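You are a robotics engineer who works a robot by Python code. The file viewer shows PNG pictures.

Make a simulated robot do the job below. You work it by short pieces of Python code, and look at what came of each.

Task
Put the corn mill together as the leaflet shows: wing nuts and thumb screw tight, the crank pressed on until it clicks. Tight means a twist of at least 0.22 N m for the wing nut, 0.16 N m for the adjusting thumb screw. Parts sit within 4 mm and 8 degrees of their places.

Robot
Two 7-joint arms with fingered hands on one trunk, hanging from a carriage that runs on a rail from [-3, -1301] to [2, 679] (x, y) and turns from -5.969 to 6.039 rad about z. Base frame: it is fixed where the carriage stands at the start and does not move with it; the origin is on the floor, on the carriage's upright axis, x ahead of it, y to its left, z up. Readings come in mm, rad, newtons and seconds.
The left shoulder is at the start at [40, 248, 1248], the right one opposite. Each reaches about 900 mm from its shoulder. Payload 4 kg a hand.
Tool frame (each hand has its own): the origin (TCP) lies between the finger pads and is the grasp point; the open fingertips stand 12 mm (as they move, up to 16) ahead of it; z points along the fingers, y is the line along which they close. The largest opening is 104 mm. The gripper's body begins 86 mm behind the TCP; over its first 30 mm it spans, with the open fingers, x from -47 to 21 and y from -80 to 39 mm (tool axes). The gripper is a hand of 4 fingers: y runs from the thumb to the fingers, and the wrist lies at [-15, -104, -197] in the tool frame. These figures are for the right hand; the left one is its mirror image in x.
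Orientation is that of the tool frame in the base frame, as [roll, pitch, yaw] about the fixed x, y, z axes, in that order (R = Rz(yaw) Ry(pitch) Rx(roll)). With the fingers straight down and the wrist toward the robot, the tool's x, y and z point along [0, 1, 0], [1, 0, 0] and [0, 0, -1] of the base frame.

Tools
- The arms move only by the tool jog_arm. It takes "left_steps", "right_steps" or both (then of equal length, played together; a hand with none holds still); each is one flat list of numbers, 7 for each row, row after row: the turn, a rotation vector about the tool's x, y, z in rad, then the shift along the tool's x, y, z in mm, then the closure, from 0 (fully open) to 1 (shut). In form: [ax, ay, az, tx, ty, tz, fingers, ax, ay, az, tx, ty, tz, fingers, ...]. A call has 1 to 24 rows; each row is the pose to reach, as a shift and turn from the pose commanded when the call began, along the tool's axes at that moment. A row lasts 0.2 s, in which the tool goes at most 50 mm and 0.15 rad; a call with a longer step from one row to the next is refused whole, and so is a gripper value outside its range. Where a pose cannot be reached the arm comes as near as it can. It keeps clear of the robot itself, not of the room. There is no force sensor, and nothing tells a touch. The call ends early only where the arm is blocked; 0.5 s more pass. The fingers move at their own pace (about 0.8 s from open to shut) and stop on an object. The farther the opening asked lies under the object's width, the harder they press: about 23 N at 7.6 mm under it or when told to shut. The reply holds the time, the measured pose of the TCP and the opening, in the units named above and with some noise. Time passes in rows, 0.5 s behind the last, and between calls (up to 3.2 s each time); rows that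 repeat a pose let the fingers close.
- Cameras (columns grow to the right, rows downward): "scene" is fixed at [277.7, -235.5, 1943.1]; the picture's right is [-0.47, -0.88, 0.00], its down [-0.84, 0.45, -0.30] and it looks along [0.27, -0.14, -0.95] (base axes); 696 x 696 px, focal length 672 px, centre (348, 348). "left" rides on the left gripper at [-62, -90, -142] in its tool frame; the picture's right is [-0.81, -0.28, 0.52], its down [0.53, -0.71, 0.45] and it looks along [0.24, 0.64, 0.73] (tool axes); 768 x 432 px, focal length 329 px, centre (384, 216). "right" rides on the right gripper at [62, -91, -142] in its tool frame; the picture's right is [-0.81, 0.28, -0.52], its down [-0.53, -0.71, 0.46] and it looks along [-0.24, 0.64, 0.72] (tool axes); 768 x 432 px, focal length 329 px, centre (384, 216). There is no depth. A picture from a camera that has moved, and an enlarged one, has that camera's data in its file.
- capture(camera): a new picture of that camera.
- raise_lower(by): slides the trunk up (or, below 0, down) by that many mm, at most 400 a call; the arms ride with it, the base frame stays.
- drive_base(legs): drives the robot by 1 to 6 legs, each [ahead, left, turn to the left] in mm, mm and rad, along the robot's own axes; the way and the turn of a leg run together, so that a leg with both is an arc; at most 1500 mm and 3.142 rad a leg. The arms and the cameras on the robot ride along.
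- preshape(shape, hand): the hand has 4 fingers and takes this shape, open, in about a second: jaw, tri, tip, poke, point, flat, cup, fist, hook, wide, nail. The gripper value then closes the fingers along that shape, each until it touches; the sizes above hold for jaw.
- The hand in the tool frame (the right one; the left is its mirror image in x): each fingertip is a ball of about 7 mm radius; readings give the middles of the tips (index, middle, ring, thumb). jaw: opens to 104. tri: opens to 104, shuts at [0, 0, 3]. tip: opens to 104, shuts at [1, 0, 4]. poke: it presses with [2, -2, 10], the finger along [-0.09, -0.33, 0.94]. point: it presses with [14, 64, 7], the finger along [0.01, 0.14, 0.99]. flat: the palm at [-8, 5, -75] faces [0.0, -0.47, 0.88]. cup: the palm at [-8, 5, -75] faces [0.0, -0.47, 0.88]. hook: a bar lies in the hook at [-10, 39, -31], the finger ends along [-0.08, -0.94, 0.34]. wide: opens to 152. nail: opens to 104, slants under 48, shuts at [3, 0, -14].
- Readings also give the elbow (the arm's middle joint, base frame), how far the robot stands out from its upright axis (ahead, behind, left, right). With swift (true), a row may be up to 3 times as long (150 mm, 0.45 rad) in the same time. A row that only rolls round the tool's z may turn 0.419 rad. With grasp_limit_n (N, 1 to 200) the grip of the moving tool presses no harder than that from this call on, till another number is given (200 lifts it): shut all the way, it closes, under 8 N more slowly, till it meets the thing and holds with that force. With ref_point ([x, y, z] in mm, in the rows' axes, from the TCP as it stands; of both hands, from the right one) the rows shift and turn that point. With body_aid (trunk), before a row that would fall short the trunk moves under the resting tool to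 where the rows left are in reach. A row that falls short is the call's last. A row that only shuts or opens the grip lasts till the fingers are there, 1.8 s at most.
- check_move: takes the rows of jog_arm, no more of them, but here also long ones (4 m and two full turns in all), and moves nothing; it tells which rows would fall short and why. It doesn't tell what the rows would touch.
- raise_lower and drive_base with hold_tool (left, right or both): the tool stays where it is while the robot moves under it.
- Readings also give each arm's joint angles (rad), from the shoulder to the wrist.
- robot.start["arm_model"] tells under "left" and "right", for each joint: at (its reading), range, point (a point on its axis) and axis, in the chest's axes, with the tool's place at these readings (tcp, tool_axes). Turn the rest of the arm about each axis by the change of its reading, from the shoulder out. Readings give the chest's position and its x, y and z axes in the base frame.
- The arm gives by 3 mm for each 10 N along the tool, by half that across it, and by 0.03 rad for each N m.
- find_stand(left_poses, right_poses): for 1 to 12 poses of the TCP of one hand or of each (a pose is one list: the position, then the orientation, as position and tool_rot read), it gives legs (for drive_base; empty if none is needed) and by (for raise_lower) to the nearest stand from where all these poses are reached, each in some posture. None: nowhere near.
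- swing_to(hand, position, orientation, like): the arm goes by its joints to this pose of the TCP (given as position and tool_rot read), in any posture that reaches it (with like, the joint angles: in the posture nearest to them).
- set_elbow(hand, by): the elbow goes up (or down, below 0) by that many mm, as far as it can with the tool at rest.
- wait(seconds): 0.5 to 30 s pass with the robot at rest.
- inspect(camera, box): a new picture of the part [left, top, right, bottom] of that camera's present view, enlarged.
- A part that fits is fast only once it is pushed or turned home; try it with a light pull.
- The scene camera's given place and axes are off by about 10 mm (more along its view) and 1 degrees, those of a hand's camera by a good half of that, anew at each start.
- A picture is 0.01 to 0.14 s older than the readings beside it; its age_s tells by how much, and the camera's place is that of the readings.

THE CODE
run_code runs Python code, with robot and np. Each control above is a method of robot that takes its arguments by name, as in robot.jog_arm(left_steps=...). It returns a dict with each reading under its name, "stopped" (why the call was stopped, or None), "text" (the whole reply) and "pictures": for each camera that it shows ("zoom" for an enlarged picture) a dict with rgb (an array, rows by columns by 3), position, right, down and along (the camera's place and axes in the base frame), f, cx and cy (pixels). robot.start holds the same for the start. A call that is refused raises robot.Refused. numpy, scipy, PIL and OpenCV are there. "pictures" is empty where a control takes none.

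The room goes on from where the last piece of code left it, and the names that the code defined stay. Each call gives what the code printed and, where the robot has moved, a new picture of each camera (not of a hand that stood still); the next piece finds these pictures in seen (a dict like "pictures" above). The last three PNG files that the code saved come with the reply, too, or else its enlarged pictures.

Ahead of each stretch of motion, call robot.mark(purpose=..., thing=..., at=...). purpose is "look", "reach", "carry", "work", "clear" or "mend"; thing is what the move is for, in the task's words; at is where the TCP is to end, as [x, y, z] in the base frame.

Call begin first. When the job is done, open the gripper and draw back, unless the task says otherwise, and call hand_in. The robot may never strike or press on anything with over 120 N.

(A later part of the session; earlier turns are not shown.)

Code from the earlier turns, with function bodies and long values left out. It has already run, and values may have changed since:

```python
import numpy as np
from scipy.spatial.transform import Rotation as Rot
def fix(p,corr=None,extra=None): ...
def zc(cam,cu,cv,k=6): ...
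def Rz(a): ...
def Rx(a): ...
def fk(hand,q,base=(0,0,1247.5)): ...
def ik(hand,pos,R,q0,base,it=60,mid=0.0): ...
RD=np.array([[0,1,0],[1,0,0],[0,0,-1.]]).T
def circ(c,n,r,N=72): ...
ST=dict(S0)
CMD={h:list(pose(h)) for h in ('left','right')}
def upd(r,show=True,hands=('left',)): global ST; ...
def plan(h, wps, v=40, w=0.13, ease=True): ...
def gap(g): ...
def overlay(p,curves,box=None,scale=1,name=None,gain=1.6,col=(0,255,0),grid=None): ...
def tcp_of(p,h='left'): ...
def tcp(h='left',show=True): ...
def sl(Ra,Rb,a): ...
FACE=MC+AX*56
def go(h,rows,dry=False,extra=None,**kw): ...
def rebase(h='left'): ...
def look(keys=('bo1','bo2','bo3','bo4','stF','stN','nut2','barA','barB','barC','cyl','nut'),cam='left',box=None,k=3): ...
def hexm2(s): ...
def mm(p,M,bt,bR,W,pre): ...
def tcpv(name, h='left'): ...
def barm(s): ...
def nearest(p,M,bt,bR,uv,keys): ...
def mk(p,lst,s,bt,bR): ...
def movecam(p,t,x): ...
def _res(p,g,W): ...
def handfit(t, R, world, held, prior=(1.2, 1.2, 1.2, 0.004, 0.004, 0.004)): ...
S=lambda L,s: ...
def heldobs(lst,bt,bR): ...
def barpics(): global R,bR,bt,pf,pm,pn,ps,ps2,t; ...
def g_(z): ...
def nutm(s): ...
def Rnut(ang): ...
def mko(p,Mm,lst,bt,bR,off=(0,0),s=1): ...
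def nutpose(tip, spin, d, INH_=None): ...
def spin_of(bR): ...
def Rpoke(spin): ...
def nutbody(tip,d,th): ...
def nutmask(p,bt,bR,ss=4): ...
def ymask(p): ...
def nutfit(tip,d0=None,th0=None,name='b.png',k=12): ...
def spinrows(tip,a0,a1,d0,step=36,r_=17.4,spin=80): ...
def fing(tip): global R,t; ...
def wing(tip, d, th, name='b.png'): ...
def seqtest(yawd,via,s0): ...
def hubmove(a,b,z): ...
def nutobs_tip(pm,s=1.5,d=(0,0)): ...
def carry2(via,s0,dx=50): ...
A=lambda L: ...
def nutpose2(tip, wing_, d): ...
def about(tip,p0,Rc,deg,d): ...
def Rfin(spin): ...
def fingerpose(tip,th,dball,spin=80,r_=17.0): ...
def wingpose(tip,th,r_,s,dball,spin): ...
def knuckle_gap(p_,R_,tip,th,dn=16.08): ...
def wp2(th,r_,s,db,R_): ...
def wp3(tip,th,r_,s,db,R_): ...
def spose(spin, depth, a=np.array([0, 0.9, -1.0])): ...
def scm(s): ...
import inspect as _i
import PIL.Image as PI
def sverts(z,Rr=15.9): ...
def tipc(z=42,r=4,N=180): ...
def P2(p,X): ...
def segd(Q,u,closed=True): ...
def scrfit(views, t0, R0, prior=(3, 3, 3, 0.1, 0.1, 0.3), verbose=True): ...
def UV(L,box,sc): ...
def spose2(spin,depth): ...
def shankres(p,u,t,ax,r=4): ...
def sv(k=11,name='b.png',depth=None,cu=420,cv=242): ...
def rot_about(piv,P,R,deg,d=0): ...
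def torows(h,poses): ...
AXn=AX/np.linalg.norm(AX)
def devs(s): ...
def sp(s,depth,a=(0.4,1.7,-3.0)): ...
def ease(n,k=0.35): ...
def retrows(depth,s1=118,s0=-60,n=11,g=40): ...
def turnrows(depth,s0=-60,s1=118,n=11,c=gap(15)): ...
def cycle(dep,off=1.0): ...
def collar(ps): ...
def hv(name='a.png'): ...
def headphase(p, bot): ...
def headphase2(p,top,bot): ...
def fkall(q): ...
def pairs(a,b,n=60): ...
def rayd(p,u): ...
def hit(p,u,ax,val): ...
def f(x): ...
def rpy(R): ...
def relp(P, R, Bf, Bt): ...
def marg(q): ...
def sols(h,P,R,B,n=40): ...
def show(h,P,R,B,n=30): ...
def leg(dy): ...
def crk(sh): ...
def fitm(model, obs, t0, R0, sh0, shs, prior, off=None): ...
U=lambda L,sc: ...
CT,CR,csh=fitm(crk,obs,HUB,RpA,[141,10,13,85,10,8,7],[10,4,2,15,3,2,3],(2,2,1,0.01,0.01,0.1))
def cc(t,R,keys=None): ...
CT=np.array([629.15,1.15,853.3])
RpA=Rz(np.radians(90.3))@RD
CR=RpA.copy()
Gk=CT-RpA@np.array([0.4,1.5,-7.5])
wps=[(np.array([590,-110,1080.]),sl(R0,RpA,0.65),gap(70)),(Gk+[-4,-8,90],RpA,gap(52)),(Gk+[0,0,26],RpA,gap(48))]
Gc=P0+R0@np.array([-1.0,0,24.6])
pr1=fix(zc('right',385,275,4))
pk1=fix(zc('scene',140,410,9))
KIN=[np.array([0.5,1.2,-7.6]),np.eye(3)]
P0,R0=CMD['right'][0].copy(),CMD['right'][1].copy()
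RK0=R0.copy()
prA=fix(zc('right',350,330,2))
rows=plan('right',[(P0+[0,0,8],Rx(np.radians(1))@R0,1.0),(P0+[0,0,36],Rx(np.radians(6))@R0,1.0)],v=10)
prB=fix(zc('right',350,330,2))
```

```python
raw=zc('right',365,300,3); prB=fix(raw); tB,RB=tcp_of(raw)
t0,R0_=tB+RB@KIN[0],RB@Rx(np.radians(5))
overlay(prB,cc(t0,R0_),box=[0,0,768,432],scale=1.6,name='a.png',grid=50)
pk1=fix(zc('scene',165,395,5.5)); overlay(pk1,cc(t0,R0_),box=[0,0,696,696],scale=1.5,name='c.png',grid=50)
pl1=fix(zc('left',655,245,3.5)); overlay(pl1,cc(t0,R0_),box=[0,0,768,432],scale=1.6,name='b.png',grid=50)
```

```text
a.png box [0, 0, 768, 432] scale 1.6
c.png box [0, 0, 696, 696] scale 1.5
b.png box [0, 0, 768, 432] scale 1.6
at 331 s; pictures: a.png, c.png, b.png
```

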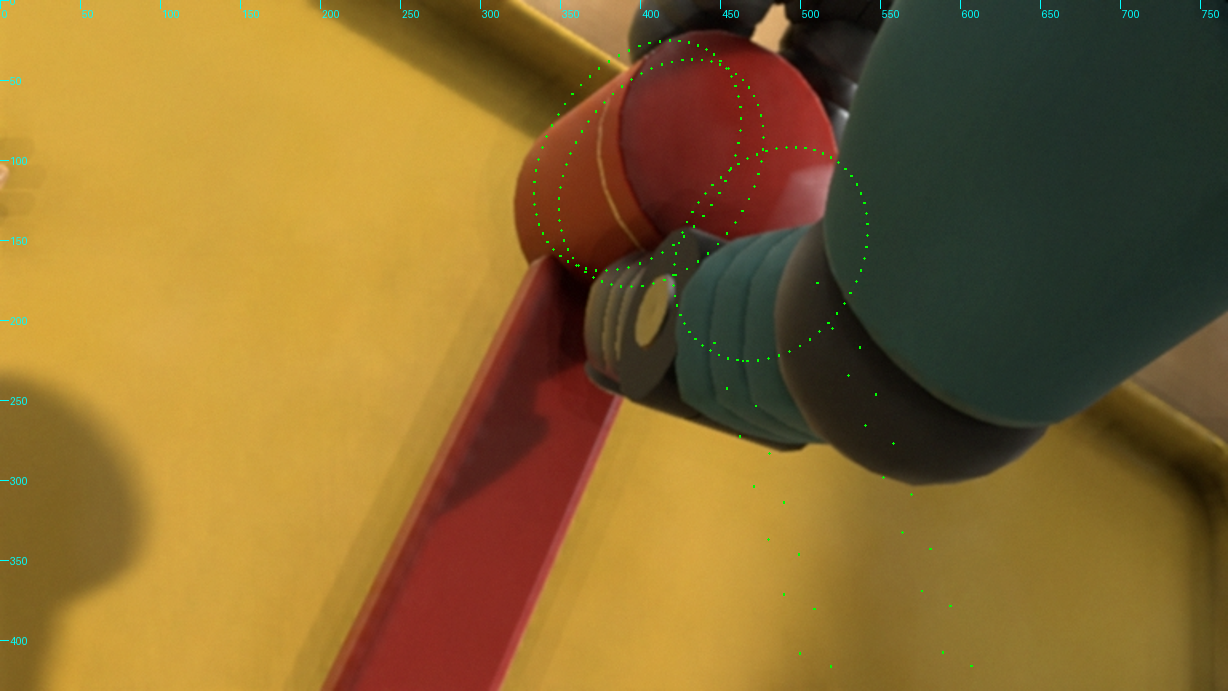

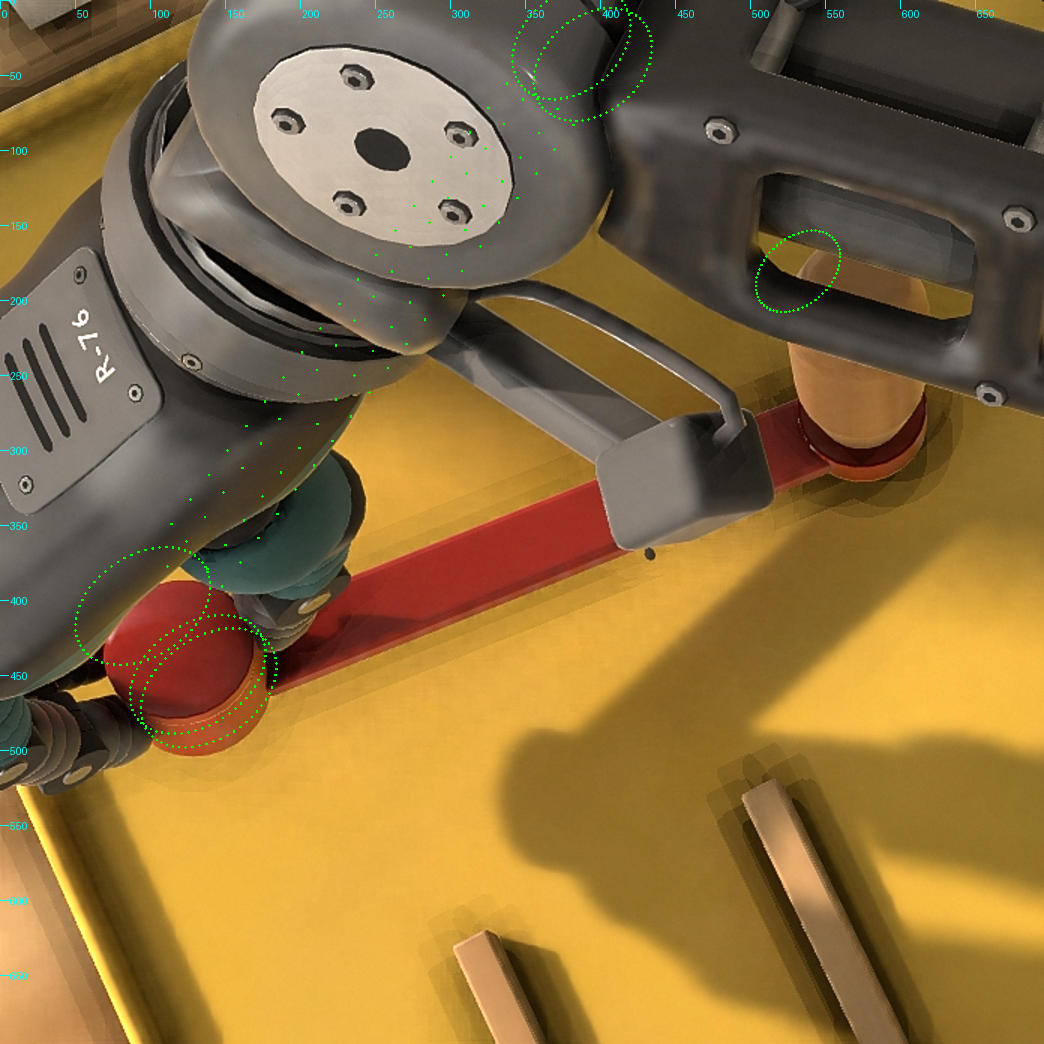

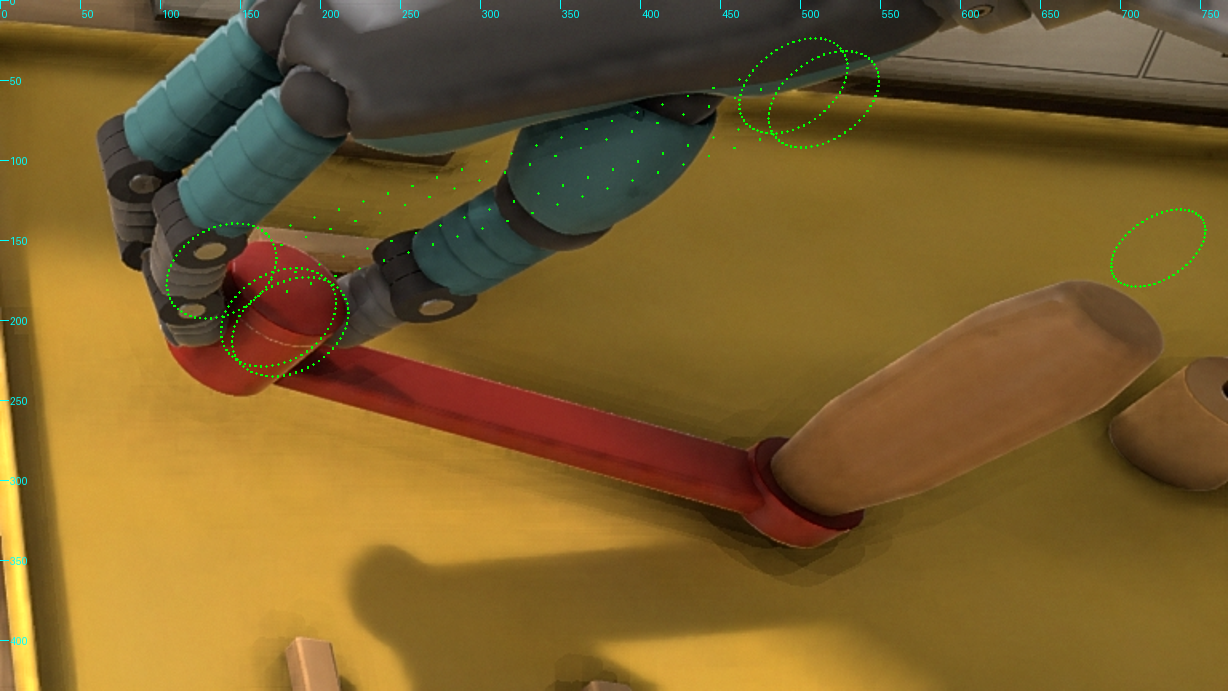

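```python
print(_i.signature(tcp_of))
tB,RB=tcp_of(raw,'right'); print(tB)
t0,R0_=tB+RB@KIN[0],RB@Rx(np.radians(5)); 
obs=[(prB,'top',U([(620,135),(640,66),(710,30),(785,58),(832,135),(655,225)],1.6),2),(prB,'seam',U([(600,150),(612,205),(640,248)],1.6),2),(prB,'bot',U([(515,205),(525,160),(527,255)],1.6),2),
(prB,'a4',U([(530,272),(430,465),(322,688)],1.6),3),(prB,'a1',U([(620,405),(560,545),(499,688)],1.6),3),
(pk1,'top',U([(192,581),(105,660),(140,710),(205,712),(253,650)],1.5),1),(pk1,'bot',U([(195,755),(245,735),(160,745)],1.5),1),
(pk1,'a1',U([(355,575),(480,525),(595,480),(780,405)],1.5),1),(pk1,'a4',U([(272,695),(450,622),(620,552),(800,485)],1.5),1),(pk1,'bb',U([(865,481),(905,465),(925,430)],1.5),1),(pk1,'bt',U([(865,466),(900,453),(926,410)],1.5),1),
(pl1,'bb',U([(805,548),(770,537),(845,535)],1.6),2),(pl1,'bt',U([(780,438),(757,465),(835,530),(863,515),(790,512)],1.6),2),(pl1,'bot',U([(240,395),(200,383),(172,355)],1.6),2),(pl1,'a1',U([(365,345),(560,400),(745,450)],1.6),2),(pl1,'a4',U([(275,383),(500,446),(745,514)],1.6),2)]
ct,cR,_=fitm(crk,obs,t0,R0_,csh,[0]*7,(5,5,5,0.2,0.2,0.2))
print('in tool',(ct-tB)@RB,np.degrees(Rot.from_matrix(RB.T@cR).as_rotvec()))
M=crk(csh); print('lowest z',(ct+M['bb']@cR.T)[:,2].min(),'tilt',np.degrees(np.arcsin(cR[2,1])))
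overlay(pl1,cc(ct,cR),box=[0,0,768,432],scale=1.6,name='b.png'); overlay(prB,cc(ct,cR),box=[0,0,768,432],scale=1.4,name='a.png')
```

```text
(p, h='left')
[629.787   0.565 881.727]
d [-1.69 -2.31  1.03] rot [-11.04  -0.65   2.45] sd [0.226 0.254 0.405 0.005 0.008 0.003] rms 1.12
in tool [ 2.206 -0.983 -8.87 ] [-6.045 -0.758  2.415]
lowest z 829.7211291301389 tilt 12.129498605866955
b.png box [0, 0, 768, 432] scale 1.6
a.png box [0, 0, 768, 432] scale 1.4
at 331 s; pictures: b.png, a.png
```

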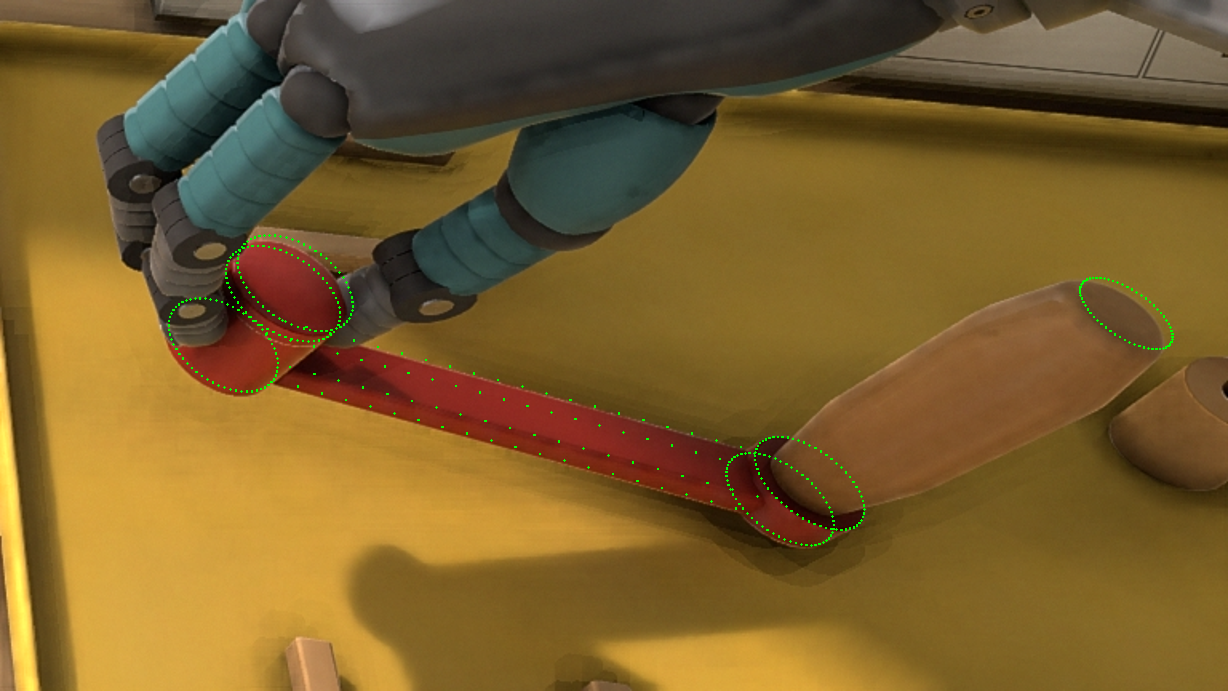

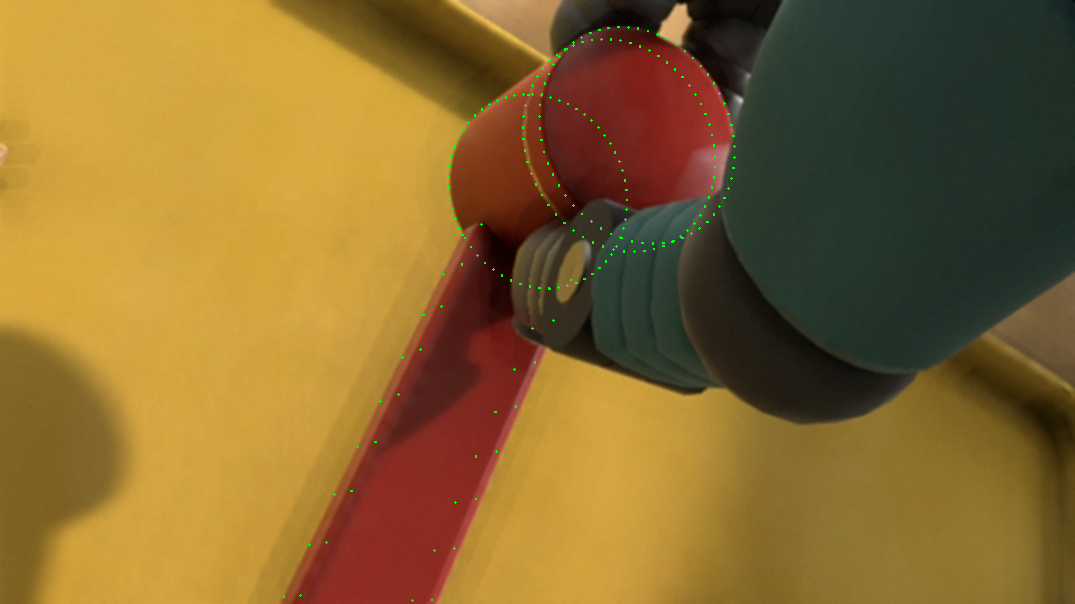

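```python
P0,R0=CMD['right'][0].copy(),CMD['right'][1].copy()
Pcar=np.array([440,-70,1045.])
def kp(th,x,y,cl):
    R=Rx(np.radians(th))@RK0; Rk=R@Rx(np.radians(-7 if th<80 else -2))
    low=min((Rk@np.array([0,-153,22.]))[2],(Rk@np.array([0,-154,-40.]))[2])
    return (np.array([x,y,823.6+cl-low]),R,1.0)
wps=[kp(20,630,0,14),kp(40,622,-3,22),kp(60,595,-12,32),kp(78,540,-30,45),(Pcar,Rx(np.pi/2)@RK0,1.0)]
for w in wps: print(w[0])
rows=plan('right',wps,v=35)
EXK=np.array([[0,-140,15,15],[0,-140,-20,15],[0,-140,-55,15.]])
go('right',rows,dry=True)
q=np.array(ST['right_joint angles']); Bn=(-131,0.385,1243.)
for P,R,c in rows:
    q,e,er=ik('right',P,R,q,Bn); f_=fk('right',q,Bn)
    print(P.round(0),q.round(2),round(e,1),'el',f_[2][3].round(0),'wr',f_[2][5].round(0))
```

```text
[630.      0.    926.662]
[622.   -3.  972.5]
[ 595.     -12.    1005.032]
[ 540.     -30.    1022.933]
[ 440.  -70. 1045.]
13 rows; every row is in reach ; near: {}
[630.  -0. 898.] [ 0.76  0.44 -0.64  1.27  1.34 -1.15 -0.87] 0.0 el [ 385. -374. 1041.] wr [ 646. -138. 1073.]
[630.  -0. 923.] [ 0.71  0.46 -0.56  1.32  1.44 -1.11 -0.94] 0.0 el [ 377. -386. 1033.] wr [ 646. -162. 1077.]
[629.  -0. 943.] [ 0.65  0.46 -0.48  1.35  1.54 -1.08 -1.01] 0.0 el [ 366. -394. 1023.] wr [ 644. -182. 1073.]
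[625.  -2. 962.] [ 0.59  0.46 -0.4   1.38  1.65 -1.06 -1.1 ] 0.0 el [ 354. -399. 1012.] wr [ 641. -200. 1065.]
[620.  -4. 978.] [ 0.52  0.43 -0.32  1.4   1.76 -1.04 -1.2 ] 0.0 el [ 340. -399.  999.] wr [ 635. -214. 1052.]
[610.  -7. 992.] [ 0.45  0.4  -0.24  1.43  1.87 -1.04 -1.29] 0.0 el [ 322. -398.  985.] wr [ 626. -226. 1035.]
[ 597.  -11. 1004.] [ 0.38  0.36 -0.17  1.46  1.97 -1.06 -1.39] 0.0 el [ 301. -394.  970.] wr [ 613. -234. 1016.]
[ 577.  -18. 1013.] [ 0.29  0.3  -0.1   1.5   2.07 -1.08 -1.48] 0.0 el [ 275. -388.  954.] wr [ 593. -240.  994.]
[ 550.  -26. 1020.] [ 0.19  0.24 -0.04  1.56  2.16 -1.12 -1.57] 0.0 el [ 242. -382.  939.] wr [ 566. -244.  970.]
[ 521.  -37. 1028.] [ 0.1   0.19 -0.    1.64  2.22 -1.14 -1.61] 0.0 el [ 210. -381.  929.] wr [ 536. -249.  957.]
[ 487.  -50. 1036.] [-0.01  0.16  0.03  1.74  2.27 -1.16 -1.64] 0.0 el [ 175. -385.  922.] wr [ 503. -256.  950.]
[ 458.  -63. 1042.] [-0.1   0.13  0.05  1.83  2.31 -1.18 -1.66] 0.0 el [ 144. -388.  920.] wr [ 473. -263.  944.]
[ 440.  -70. 1045.] [-0.16  0.11  0.06  1.87  2.33 -1.2  -1.68] 0.0 el [ 125. -389.  920.] wr [ 456. -267.  941.]
at 331 s; pictures: scene
```

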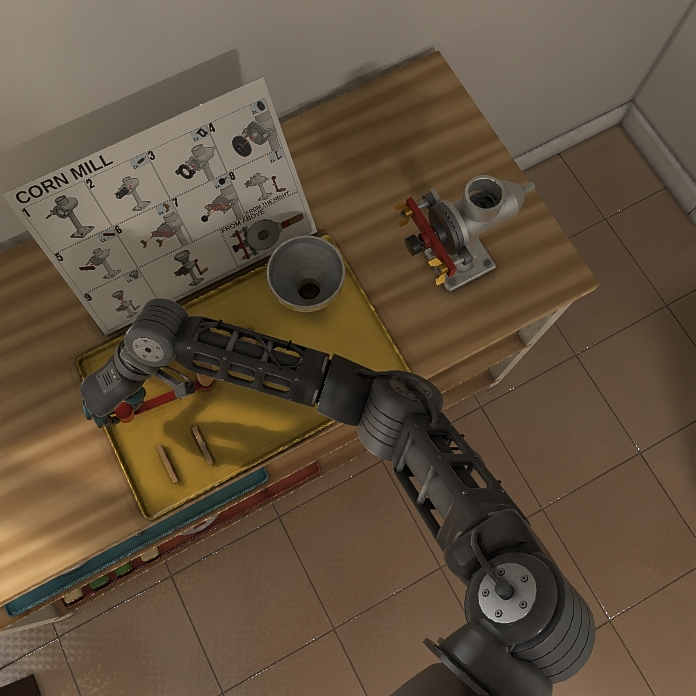

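```python
r=go('right',rows)
raw=zc('right',365,300,3); prB=fix(raw); tB2,RB2=tcp_of(raw,'right')
KIN=[(ct-tB)@RB,RB.T@cR]
t0,R0_=tB2+RB2@KIN[0],RB2@KIN[1]
overlay(prB,cc(t0,R0_),box=[0,0,768,432],scale=1.6,name='a.png',grid=50)
```

```text
13 rows; every row is in reach ; near: {}
t 334.3 stopped None
right [ 438.5  -71.4 1042.6] dev [-1.5 -1.4 -2.4] rotdev [-0.004  0.     0.003] gap 19.4 
 q [-0.169, 0.206, -0.005, 1.869, 2.428, -1.141, -1.752] elbow [132.4, -415.8, 925.8] 
 tips [[9.0, 17.1, 3.8], [-7.7, 15.5, 3.2], [-25.3, -4.6, -65.4], [-0.3, -17.7, 2.0]]
base [2.7, -129.8, 0.385] [-0.2, -132.4, 1243.3]
a.png box [0, 0, 768, 432] scale 1.6
at 334 s; pictures: scene, right, a.png
```

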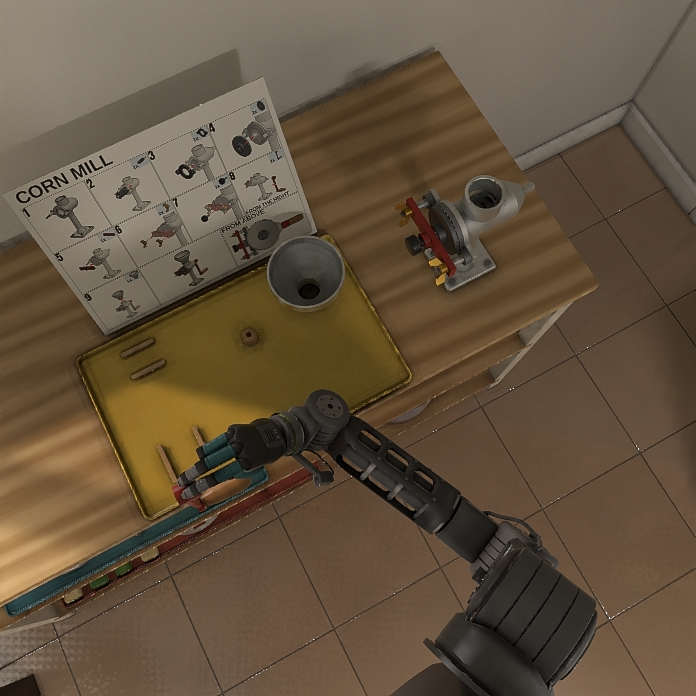

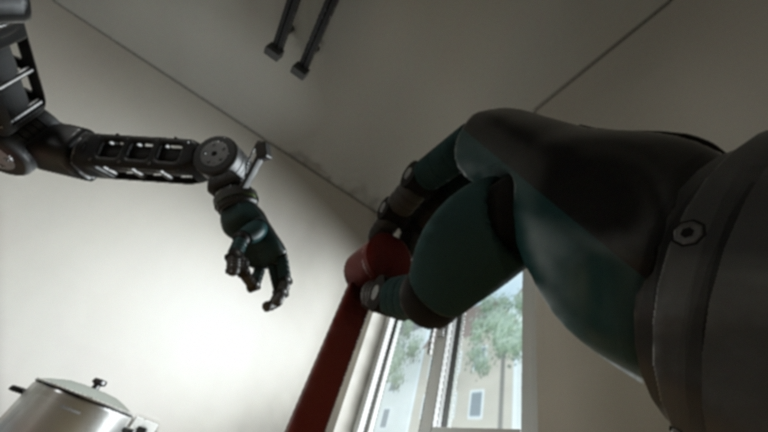

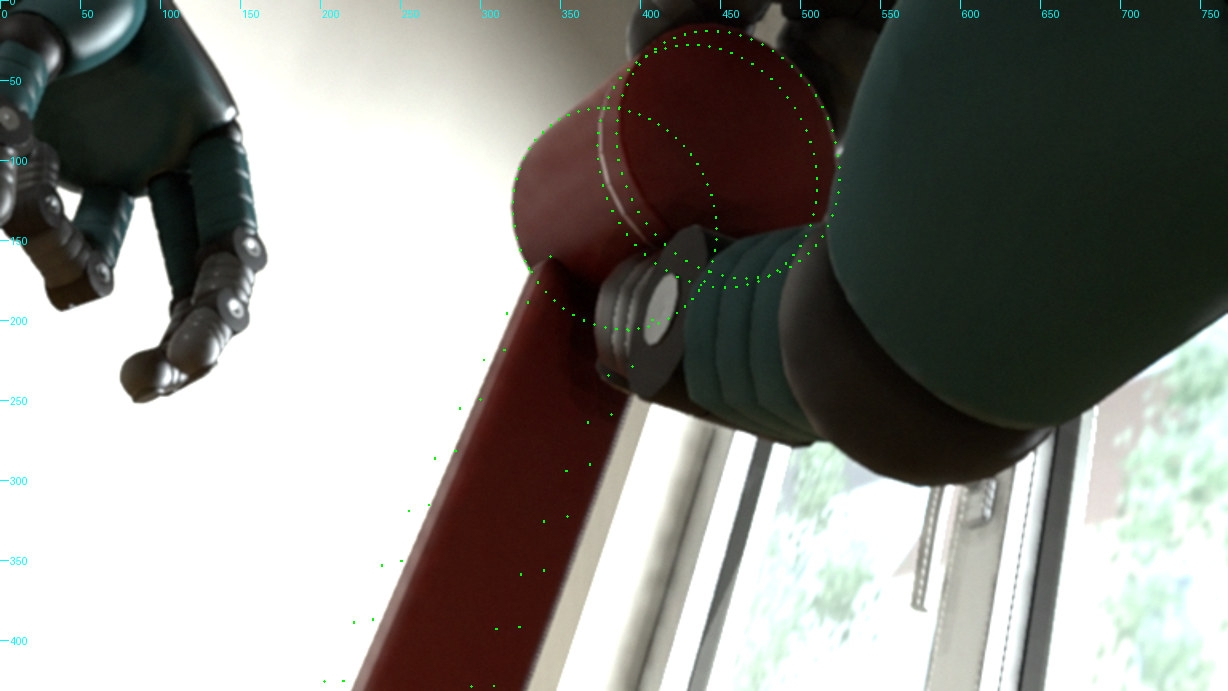

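```python
hd=ST['robot x, y, heading'][2]-0.185; w=np.array([-600*5/1980,-600.])
lg=[float(w[0]*np.cos(hd)+w[1]*np.sin(hd)),float(-w[0]*np.sin(hd)+w[1]*np.cos(hd)),0.0]
r=robot.drive_base(legs=[[0,0,-0.185],lg]); upd(r,hands=('left','right'))
rebase('left'); rebase('right'); print(CMD, ST['right_position'], ST['left_position'])
```

```text
t 338.4 stopped None
left [ 456.5 -431.8 1110.9] dev [  60.825 -661.556    0.019] rotdev [-0.001 -0.    -0.194] gap 60.1 
 q [1.276, 1.248, -1.143, 2.229, 1.192, -1.075, 1.304] elbow [60.4, -143.6, 1218.4] 
 tips [[-8.9, 37.1, 3.8], [8.5, 36.9, 3.4], [24.6, -6.8, -56.4], [0.5, -38.3, 2.6]]
right [ 441.2 -735.3 1041.2] dev [   1.2 -665.3   -3.8] rotdev [ 0.004 -0.003 -0.192] gap 19.5 
 q [-0.166, 0.202, -0.005, 1.862, 2.431, -1.15, -1.758] elbow [74.6, -1014.9, 925.1] 
 tips [[8.8, 18.9, 4.1], [-7.7, 15.5, 3.2], [-25.3, -4.6, -65.4], [0.9, -16.7, 2.2]]
base [-0.8, -709.3, 0.196] [-1.3, -709.6, 1243.9]
{'left': [array([ 454.485, -432.045, 1111.42 ]), array([[-0.266,  0.956,  0.121],
       [ 0.845,  0.292, -0.449],
       [-0.465, -0.017, -0.885]])], 'right': [array([ 440.039, -734.818, 1043.923]), array([[-0.981, -0.009,  0.191],
       [ 0.191, -0.002,  0.982],
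       [-0.008,  1.   ,  0.004]])]} [441.2, -735.3, 1041.2] [456.5, -431.8, 1110.9]
at 338 s; pictures: scene, right, left
```

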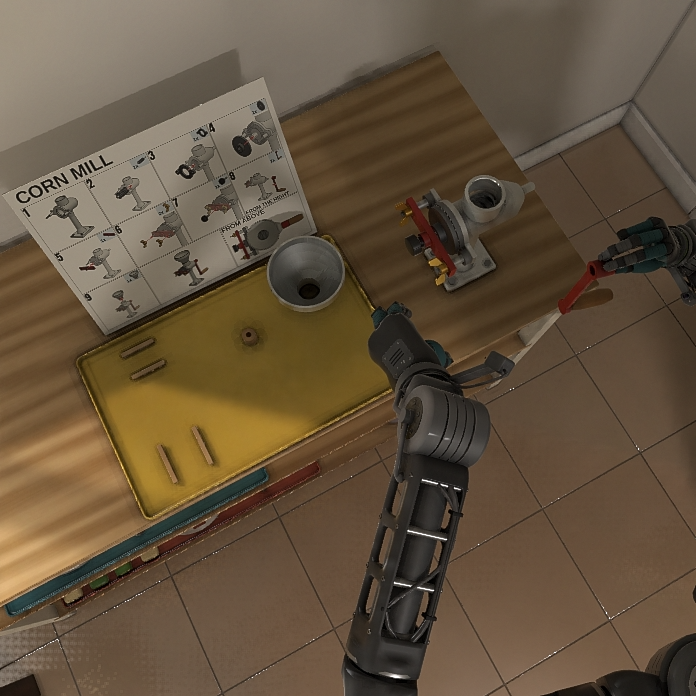

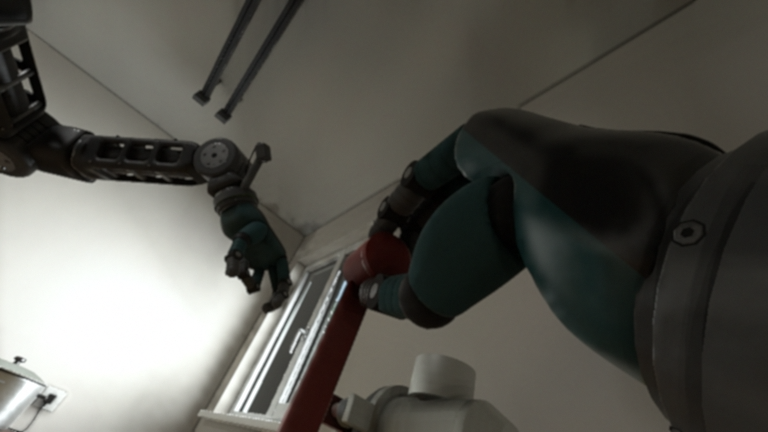

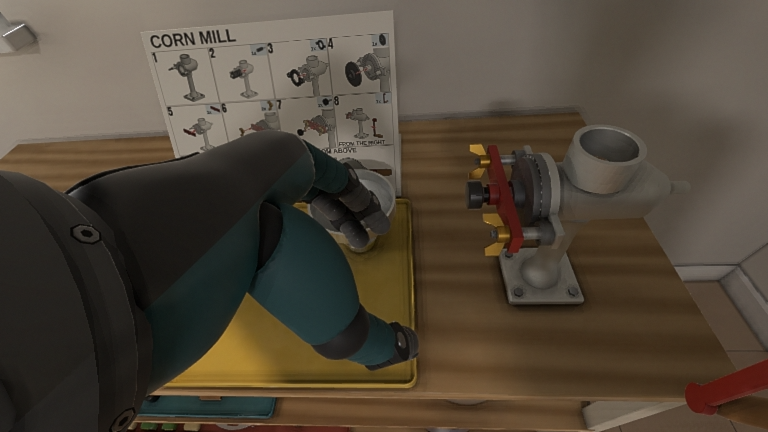

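```python
raw=zc('right',365,300,3); prB=fix(raw); tB2,RB2=tcp_of(raw,'right')
t0,R0_=tB2+RB2@KIN[0],RB2@KIN[1]
overlay(prB,cc(t0,R0_),box=[0,0,768,432],scale=1.6,name='a.png',grid=50,gain=2.2)
pk1=fix(zc('scene',590,287,9)); overlay(pk1,cc(t0,R0_,['bot','bb']),box=[0,0,696,696],scale=1.5,name='c.png',grid=50)
pl1=fix(zc('left',640,180,6)); overlay(pl1,[circ(FACE+AXn*152,AXn,5),circ(FACE+AXn*150,AXn,7),circ(FACE+AXn*125,AXn,16)],box=[0,0,768,432],scale=1.6,name='b.png',grid=50,gain=2)
```

```text
a.png box [0, 0, 768, 432] scale 1.6
c.png box [0, 0, 696, 696] scale 1.5
b.png box [0, 0, 768, 432] scale 1.6
at 338 s; pictures: a.png, c.png, b.png
```

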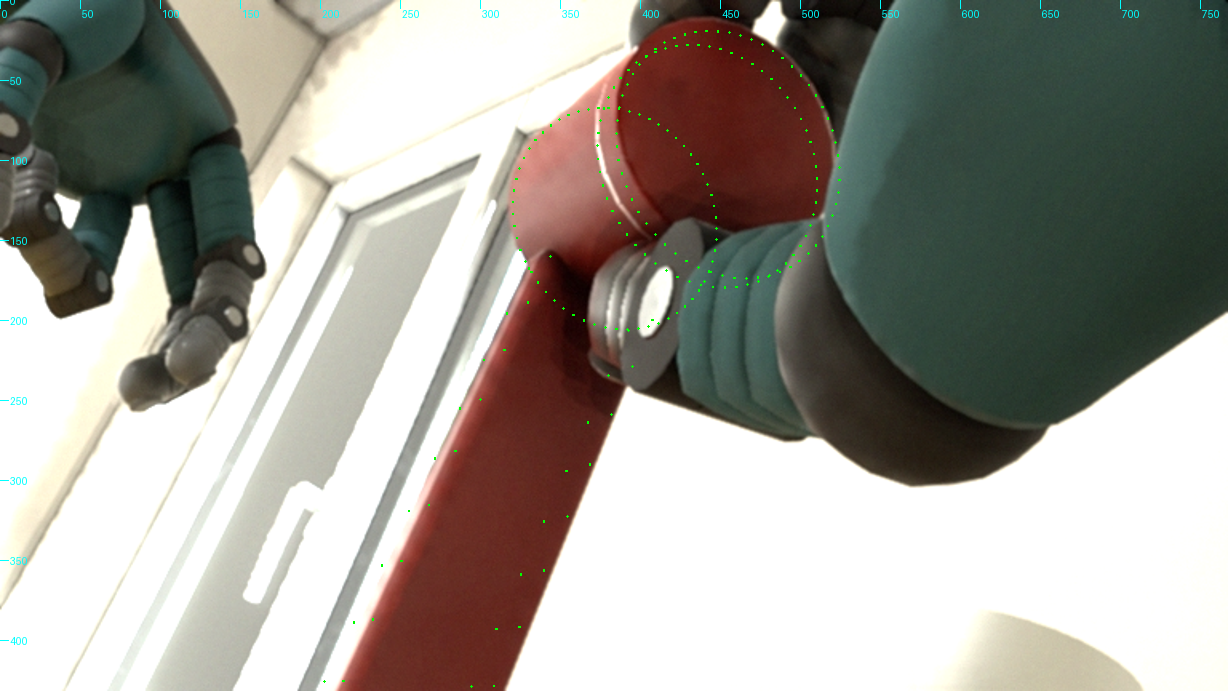

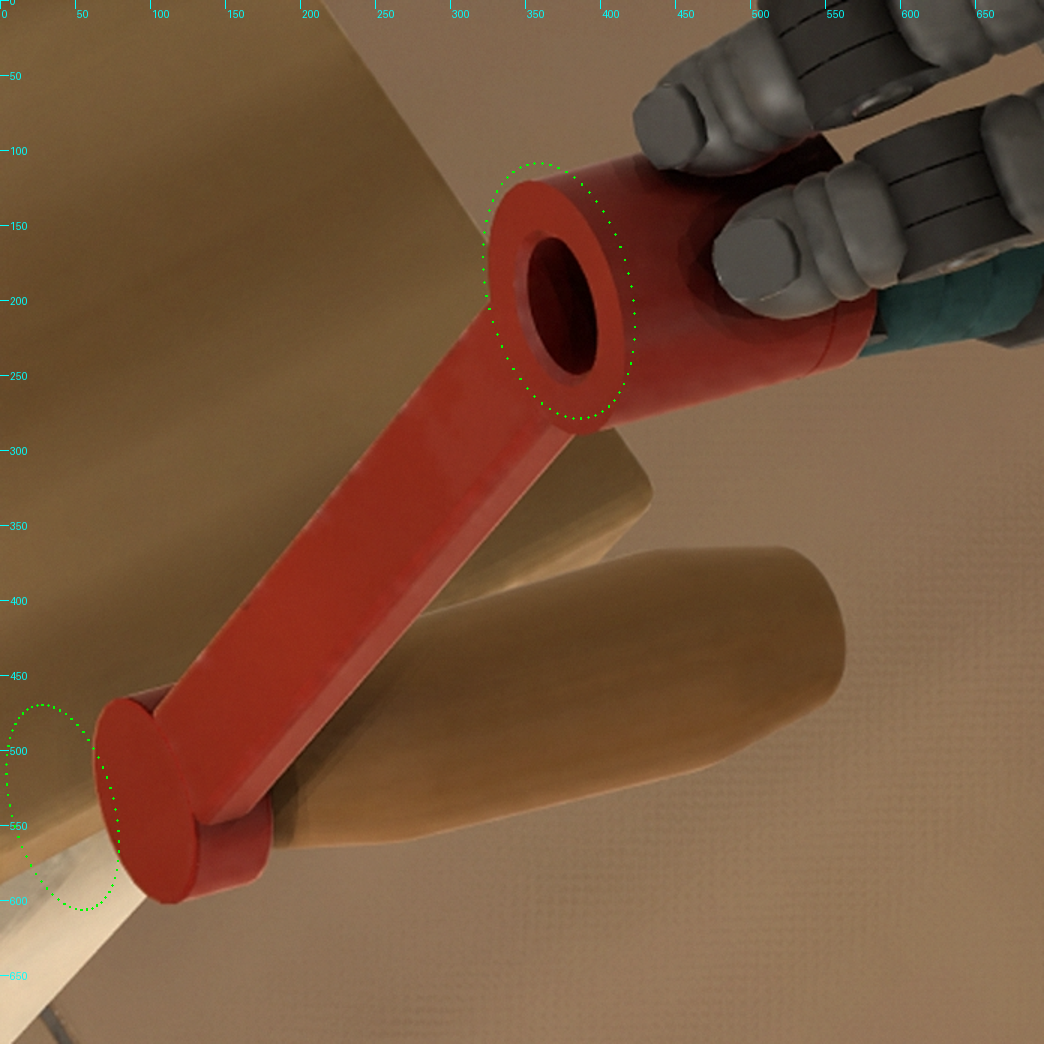

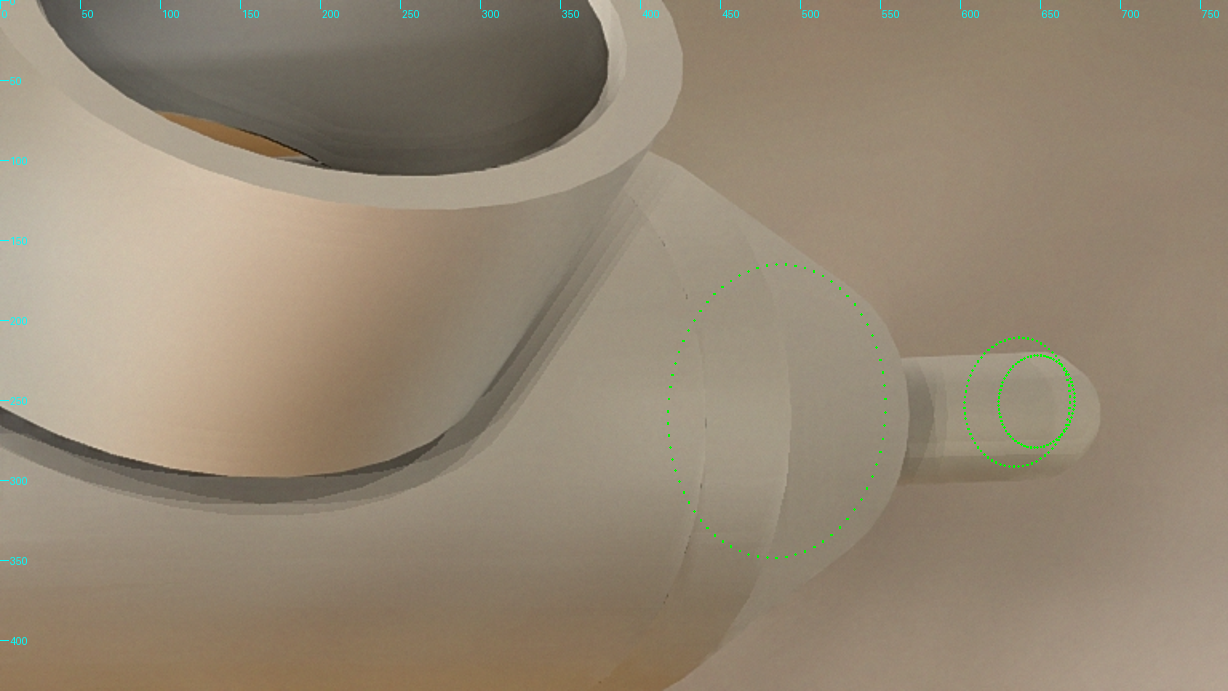

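```python
crk0=crk
def crk(sh):
    M=crk0(sh); M['hole']=circ([0,0,28.5],[0,0,1],7.5,120); return M
obs=[(prB,'top',U([(617,120),(640,48),(708,17),(785,45),(832,130),(655,220)],1.6),2),(prB,'seam',U([(598,140),(610,195),(640,235)],1.6),2),(prB,'bot',U([(513,200),(523,157),(524,250)],1.6),2),
(prB,'a4',U([(520,278),(430,478),(336,688)],1.6),3),(prB,'a1',U([(622,395),(565,540),(506,688)],1.6),3),
(pk1,'bot',U([(490,260),(500,203),(530,181),(578,215),(613,290),(625,360),(612,415),(582,434),(520,385)],1.5),1),(pk1,'hole',U([(528,280),(550,237),(585,275),(598,345),(578,375),(545,342)],1.5),1.5),
(pk1,'top',U([(876,305),(862,352),(835,155)],1.5),1.5),(pk1,'seam',U([(835,320),(820,368)],1.5),1.5),
(pk1,'bb',U([(95,755),(120,698),(150,715),(197,835),(190,885),(168,903),(120,857)],1.5),1),(pk1,'bt',U([(272,835),(260,876)],1.5),1.5),
(pk1,'a3',U([(470,326),(320,512),(180,683)],1.5),2),(pk1,'a2',U([(560,452),(420,617),(270,793)],1.5),2),(pk1,'ht',U([(845,640),(820,565),(835,690)],1.5),3)]
ct,cR,_=fitm(crk,obs,t0,R0_,csh,[0]*7,(2,2,2,0.2,0.2,0.2))
KIN=[(ct-tB2)@RB2,RB2.T@cR]
print('in tool',KIN[0],np.degrees(Rot.from_matrix(KIN[1]).as_rotvec()),'mouth',KIN[0]+KIN[1][:,2]*29.5)
overlay(pk1,cc(ct,cR),box=[0,0,696,696],scale=1.3,name='c.png'); overlay(prB,cc(ct,cR),box=[0,0,768,432],scale=1.3,name='a.png')
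SHT=FACE+AXn*152
ps=fix(zc('scene',527,187,16)); overlay(ps,[circ(SHT,AXn,5),circ(SHT-2*AXn,AXn,7),circ(FACE+AXn*125,AXn,16)],box=[0,0,696,696],scale=1.3,name='b.png')
```

```text
d [-1.22 -0.05  0.35] rot [ 4.54 -0.46  0.2 ] sd [0.139 0.204 0.374 0.001 0.005 0.001] rms 1.78
in tool [ 3.391 -0.622 -9.149] [-1.499 -1.109  2.666] mouth [ 2.803  0.136 20.336]
c.png box [0, 0, 696, 696] scale 1.3
a.png box [0, 0, 768, 432] scale 1.3
b.png box [0, 0, 696, 696] scale 1.3
at 338 s; pictures: c.png, a.png, b.png
```

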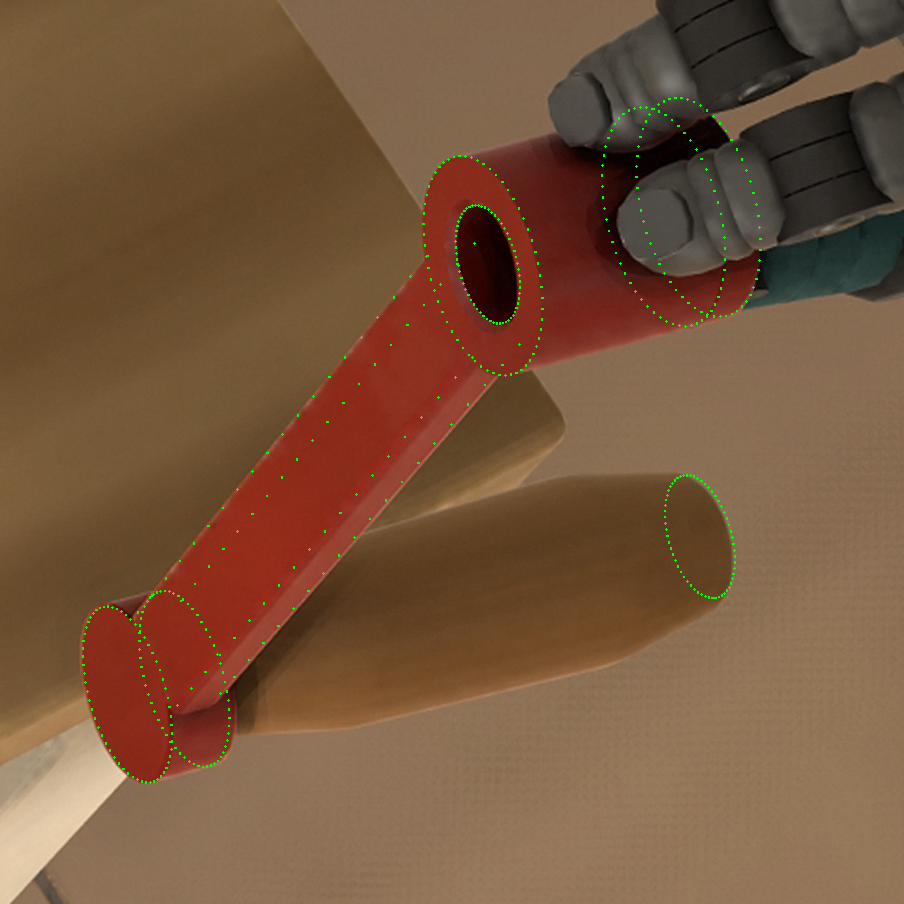

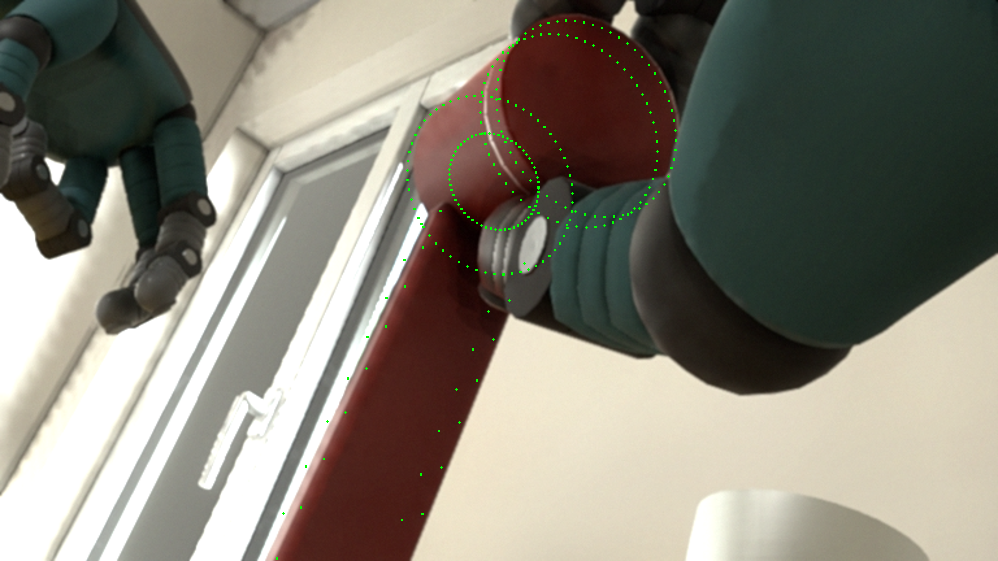

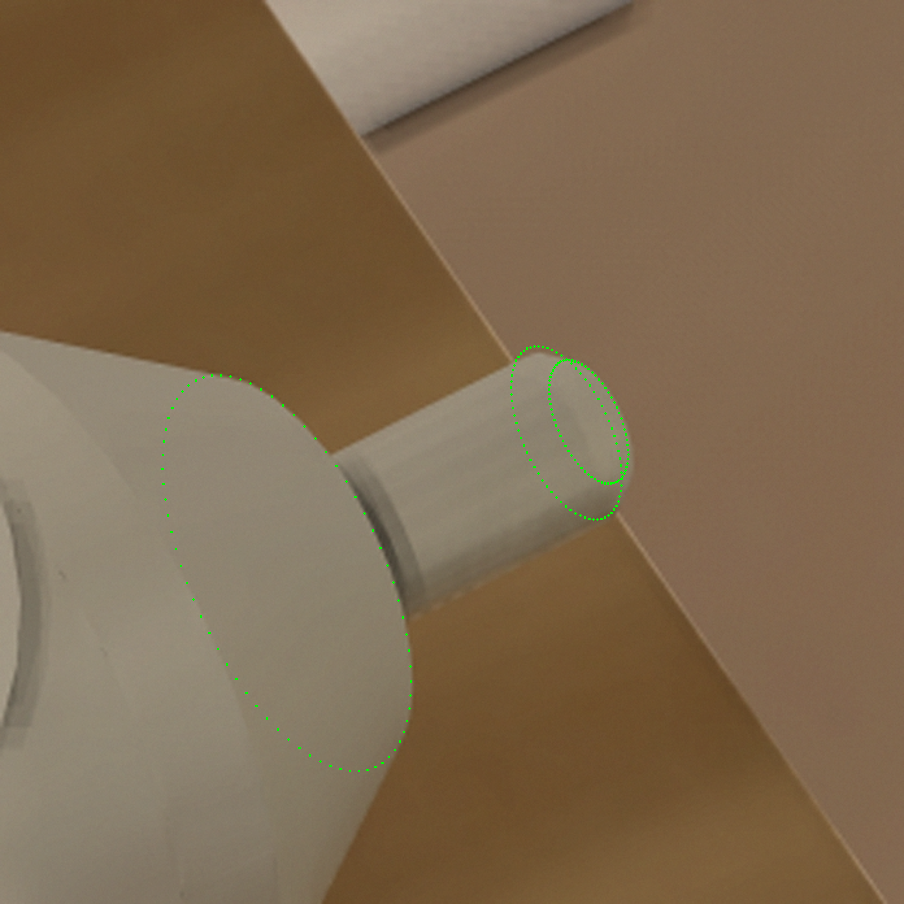

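```python
SHT=FACE+AXn*152.2+np.array([-0.4,0,0])
zk=-AXn; yk=np.array([0,0,1.]); yk-=zk*(yk@zk); yk/=np.linalg.norm(yk); RKg=np.c_[np.cross(yk,zk),yk,zk]
def kpose(depth):
    top=SHT+zk*(depth-29.5); R=RKg@KIN[1].T; return top-R@KIN[0],R
Pm,Rm=kpose(-6); print(Pm)
P0,R0=CMD['right'][0].copy(),CMD['right'][1].copy()
wps=[(np.array([535,-780,1025.]),sl(R0,Rm,0.6),1.0),(Pm+[-8,-14,2],Rm,1.0),(Pm,Rm,1.0)]
rows=plan('right',wps,v=25)
r=go('right',rows)
def kviews(ct,cR,kk=12):
    global pS,pL,pR,tR,RR
    sh=[circ(SHT,AXn,5),circ(SHT-2*AXn,AXn,7),circ(FACE+AXn*125,AXn,16)]
    pS=fix(zc('scene',538,185,kk)); overlay(pS,sh+cc(ct,cR,['bot','top','hole']),box=[0,0,696,696],scale=1.5,name='a.png',grid=50)
    pL=fix(zc('left',700,190,6)); overlay(pL,sh+cc(ct,cR,['bot','top','hole']),box=[0,0,768,432],scale=1.6,name='b.png',grid=50,gain=2)
    raw=zc('right',355,280,3); pR=fix(raw); overlay(pR,sh+cc(ct,cR),box=[0,0,768,432],scale=1.6,name='c.png',grid=50,gain=2.2)
tR,RR=tcp('right')
kviews(tR+RR@KIN[0],RR@KIN[1])
```

```text
[ 615.969 -762.344 1005.505]
9 rows; every row is in reach ; near: {}
t 340.6 stopped None
right [ 613.2 -764.1 1004.4] dev [-2.769 -1.756 -1.105] rotdev [-0.004 -0.001 -0.004] gap 18.9 
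 q [0.588, 0.241, -0.082, 0.796, 2.433, -1.651, -1.794] elbow [299.1, -981.1, 1000.4] 
 tips [[10.0, 17.8, 4.0], [-8.7, 14.5, 3.5], [-25.3, -4.6, -65.4], [0.8, -15.8, 1.9]]
base [-0.8, -709.8, 0.196] [-1.7, -710.6, 1246.0]
tcp [ 613.822 -764.529 1004.538] dev [-2.147 -2.185 -0.968] rotdev [-0.002 -0.001 -0.002]
a.png box [0, 0, 696, 696] scale 1.5
b.png box [0, 0, 768, 432] scale 1.6
c.png box [0, 0, 768, 432] scale 1.6
at 341 s; pictures: scene, right, a.png, b.png, c.png
```

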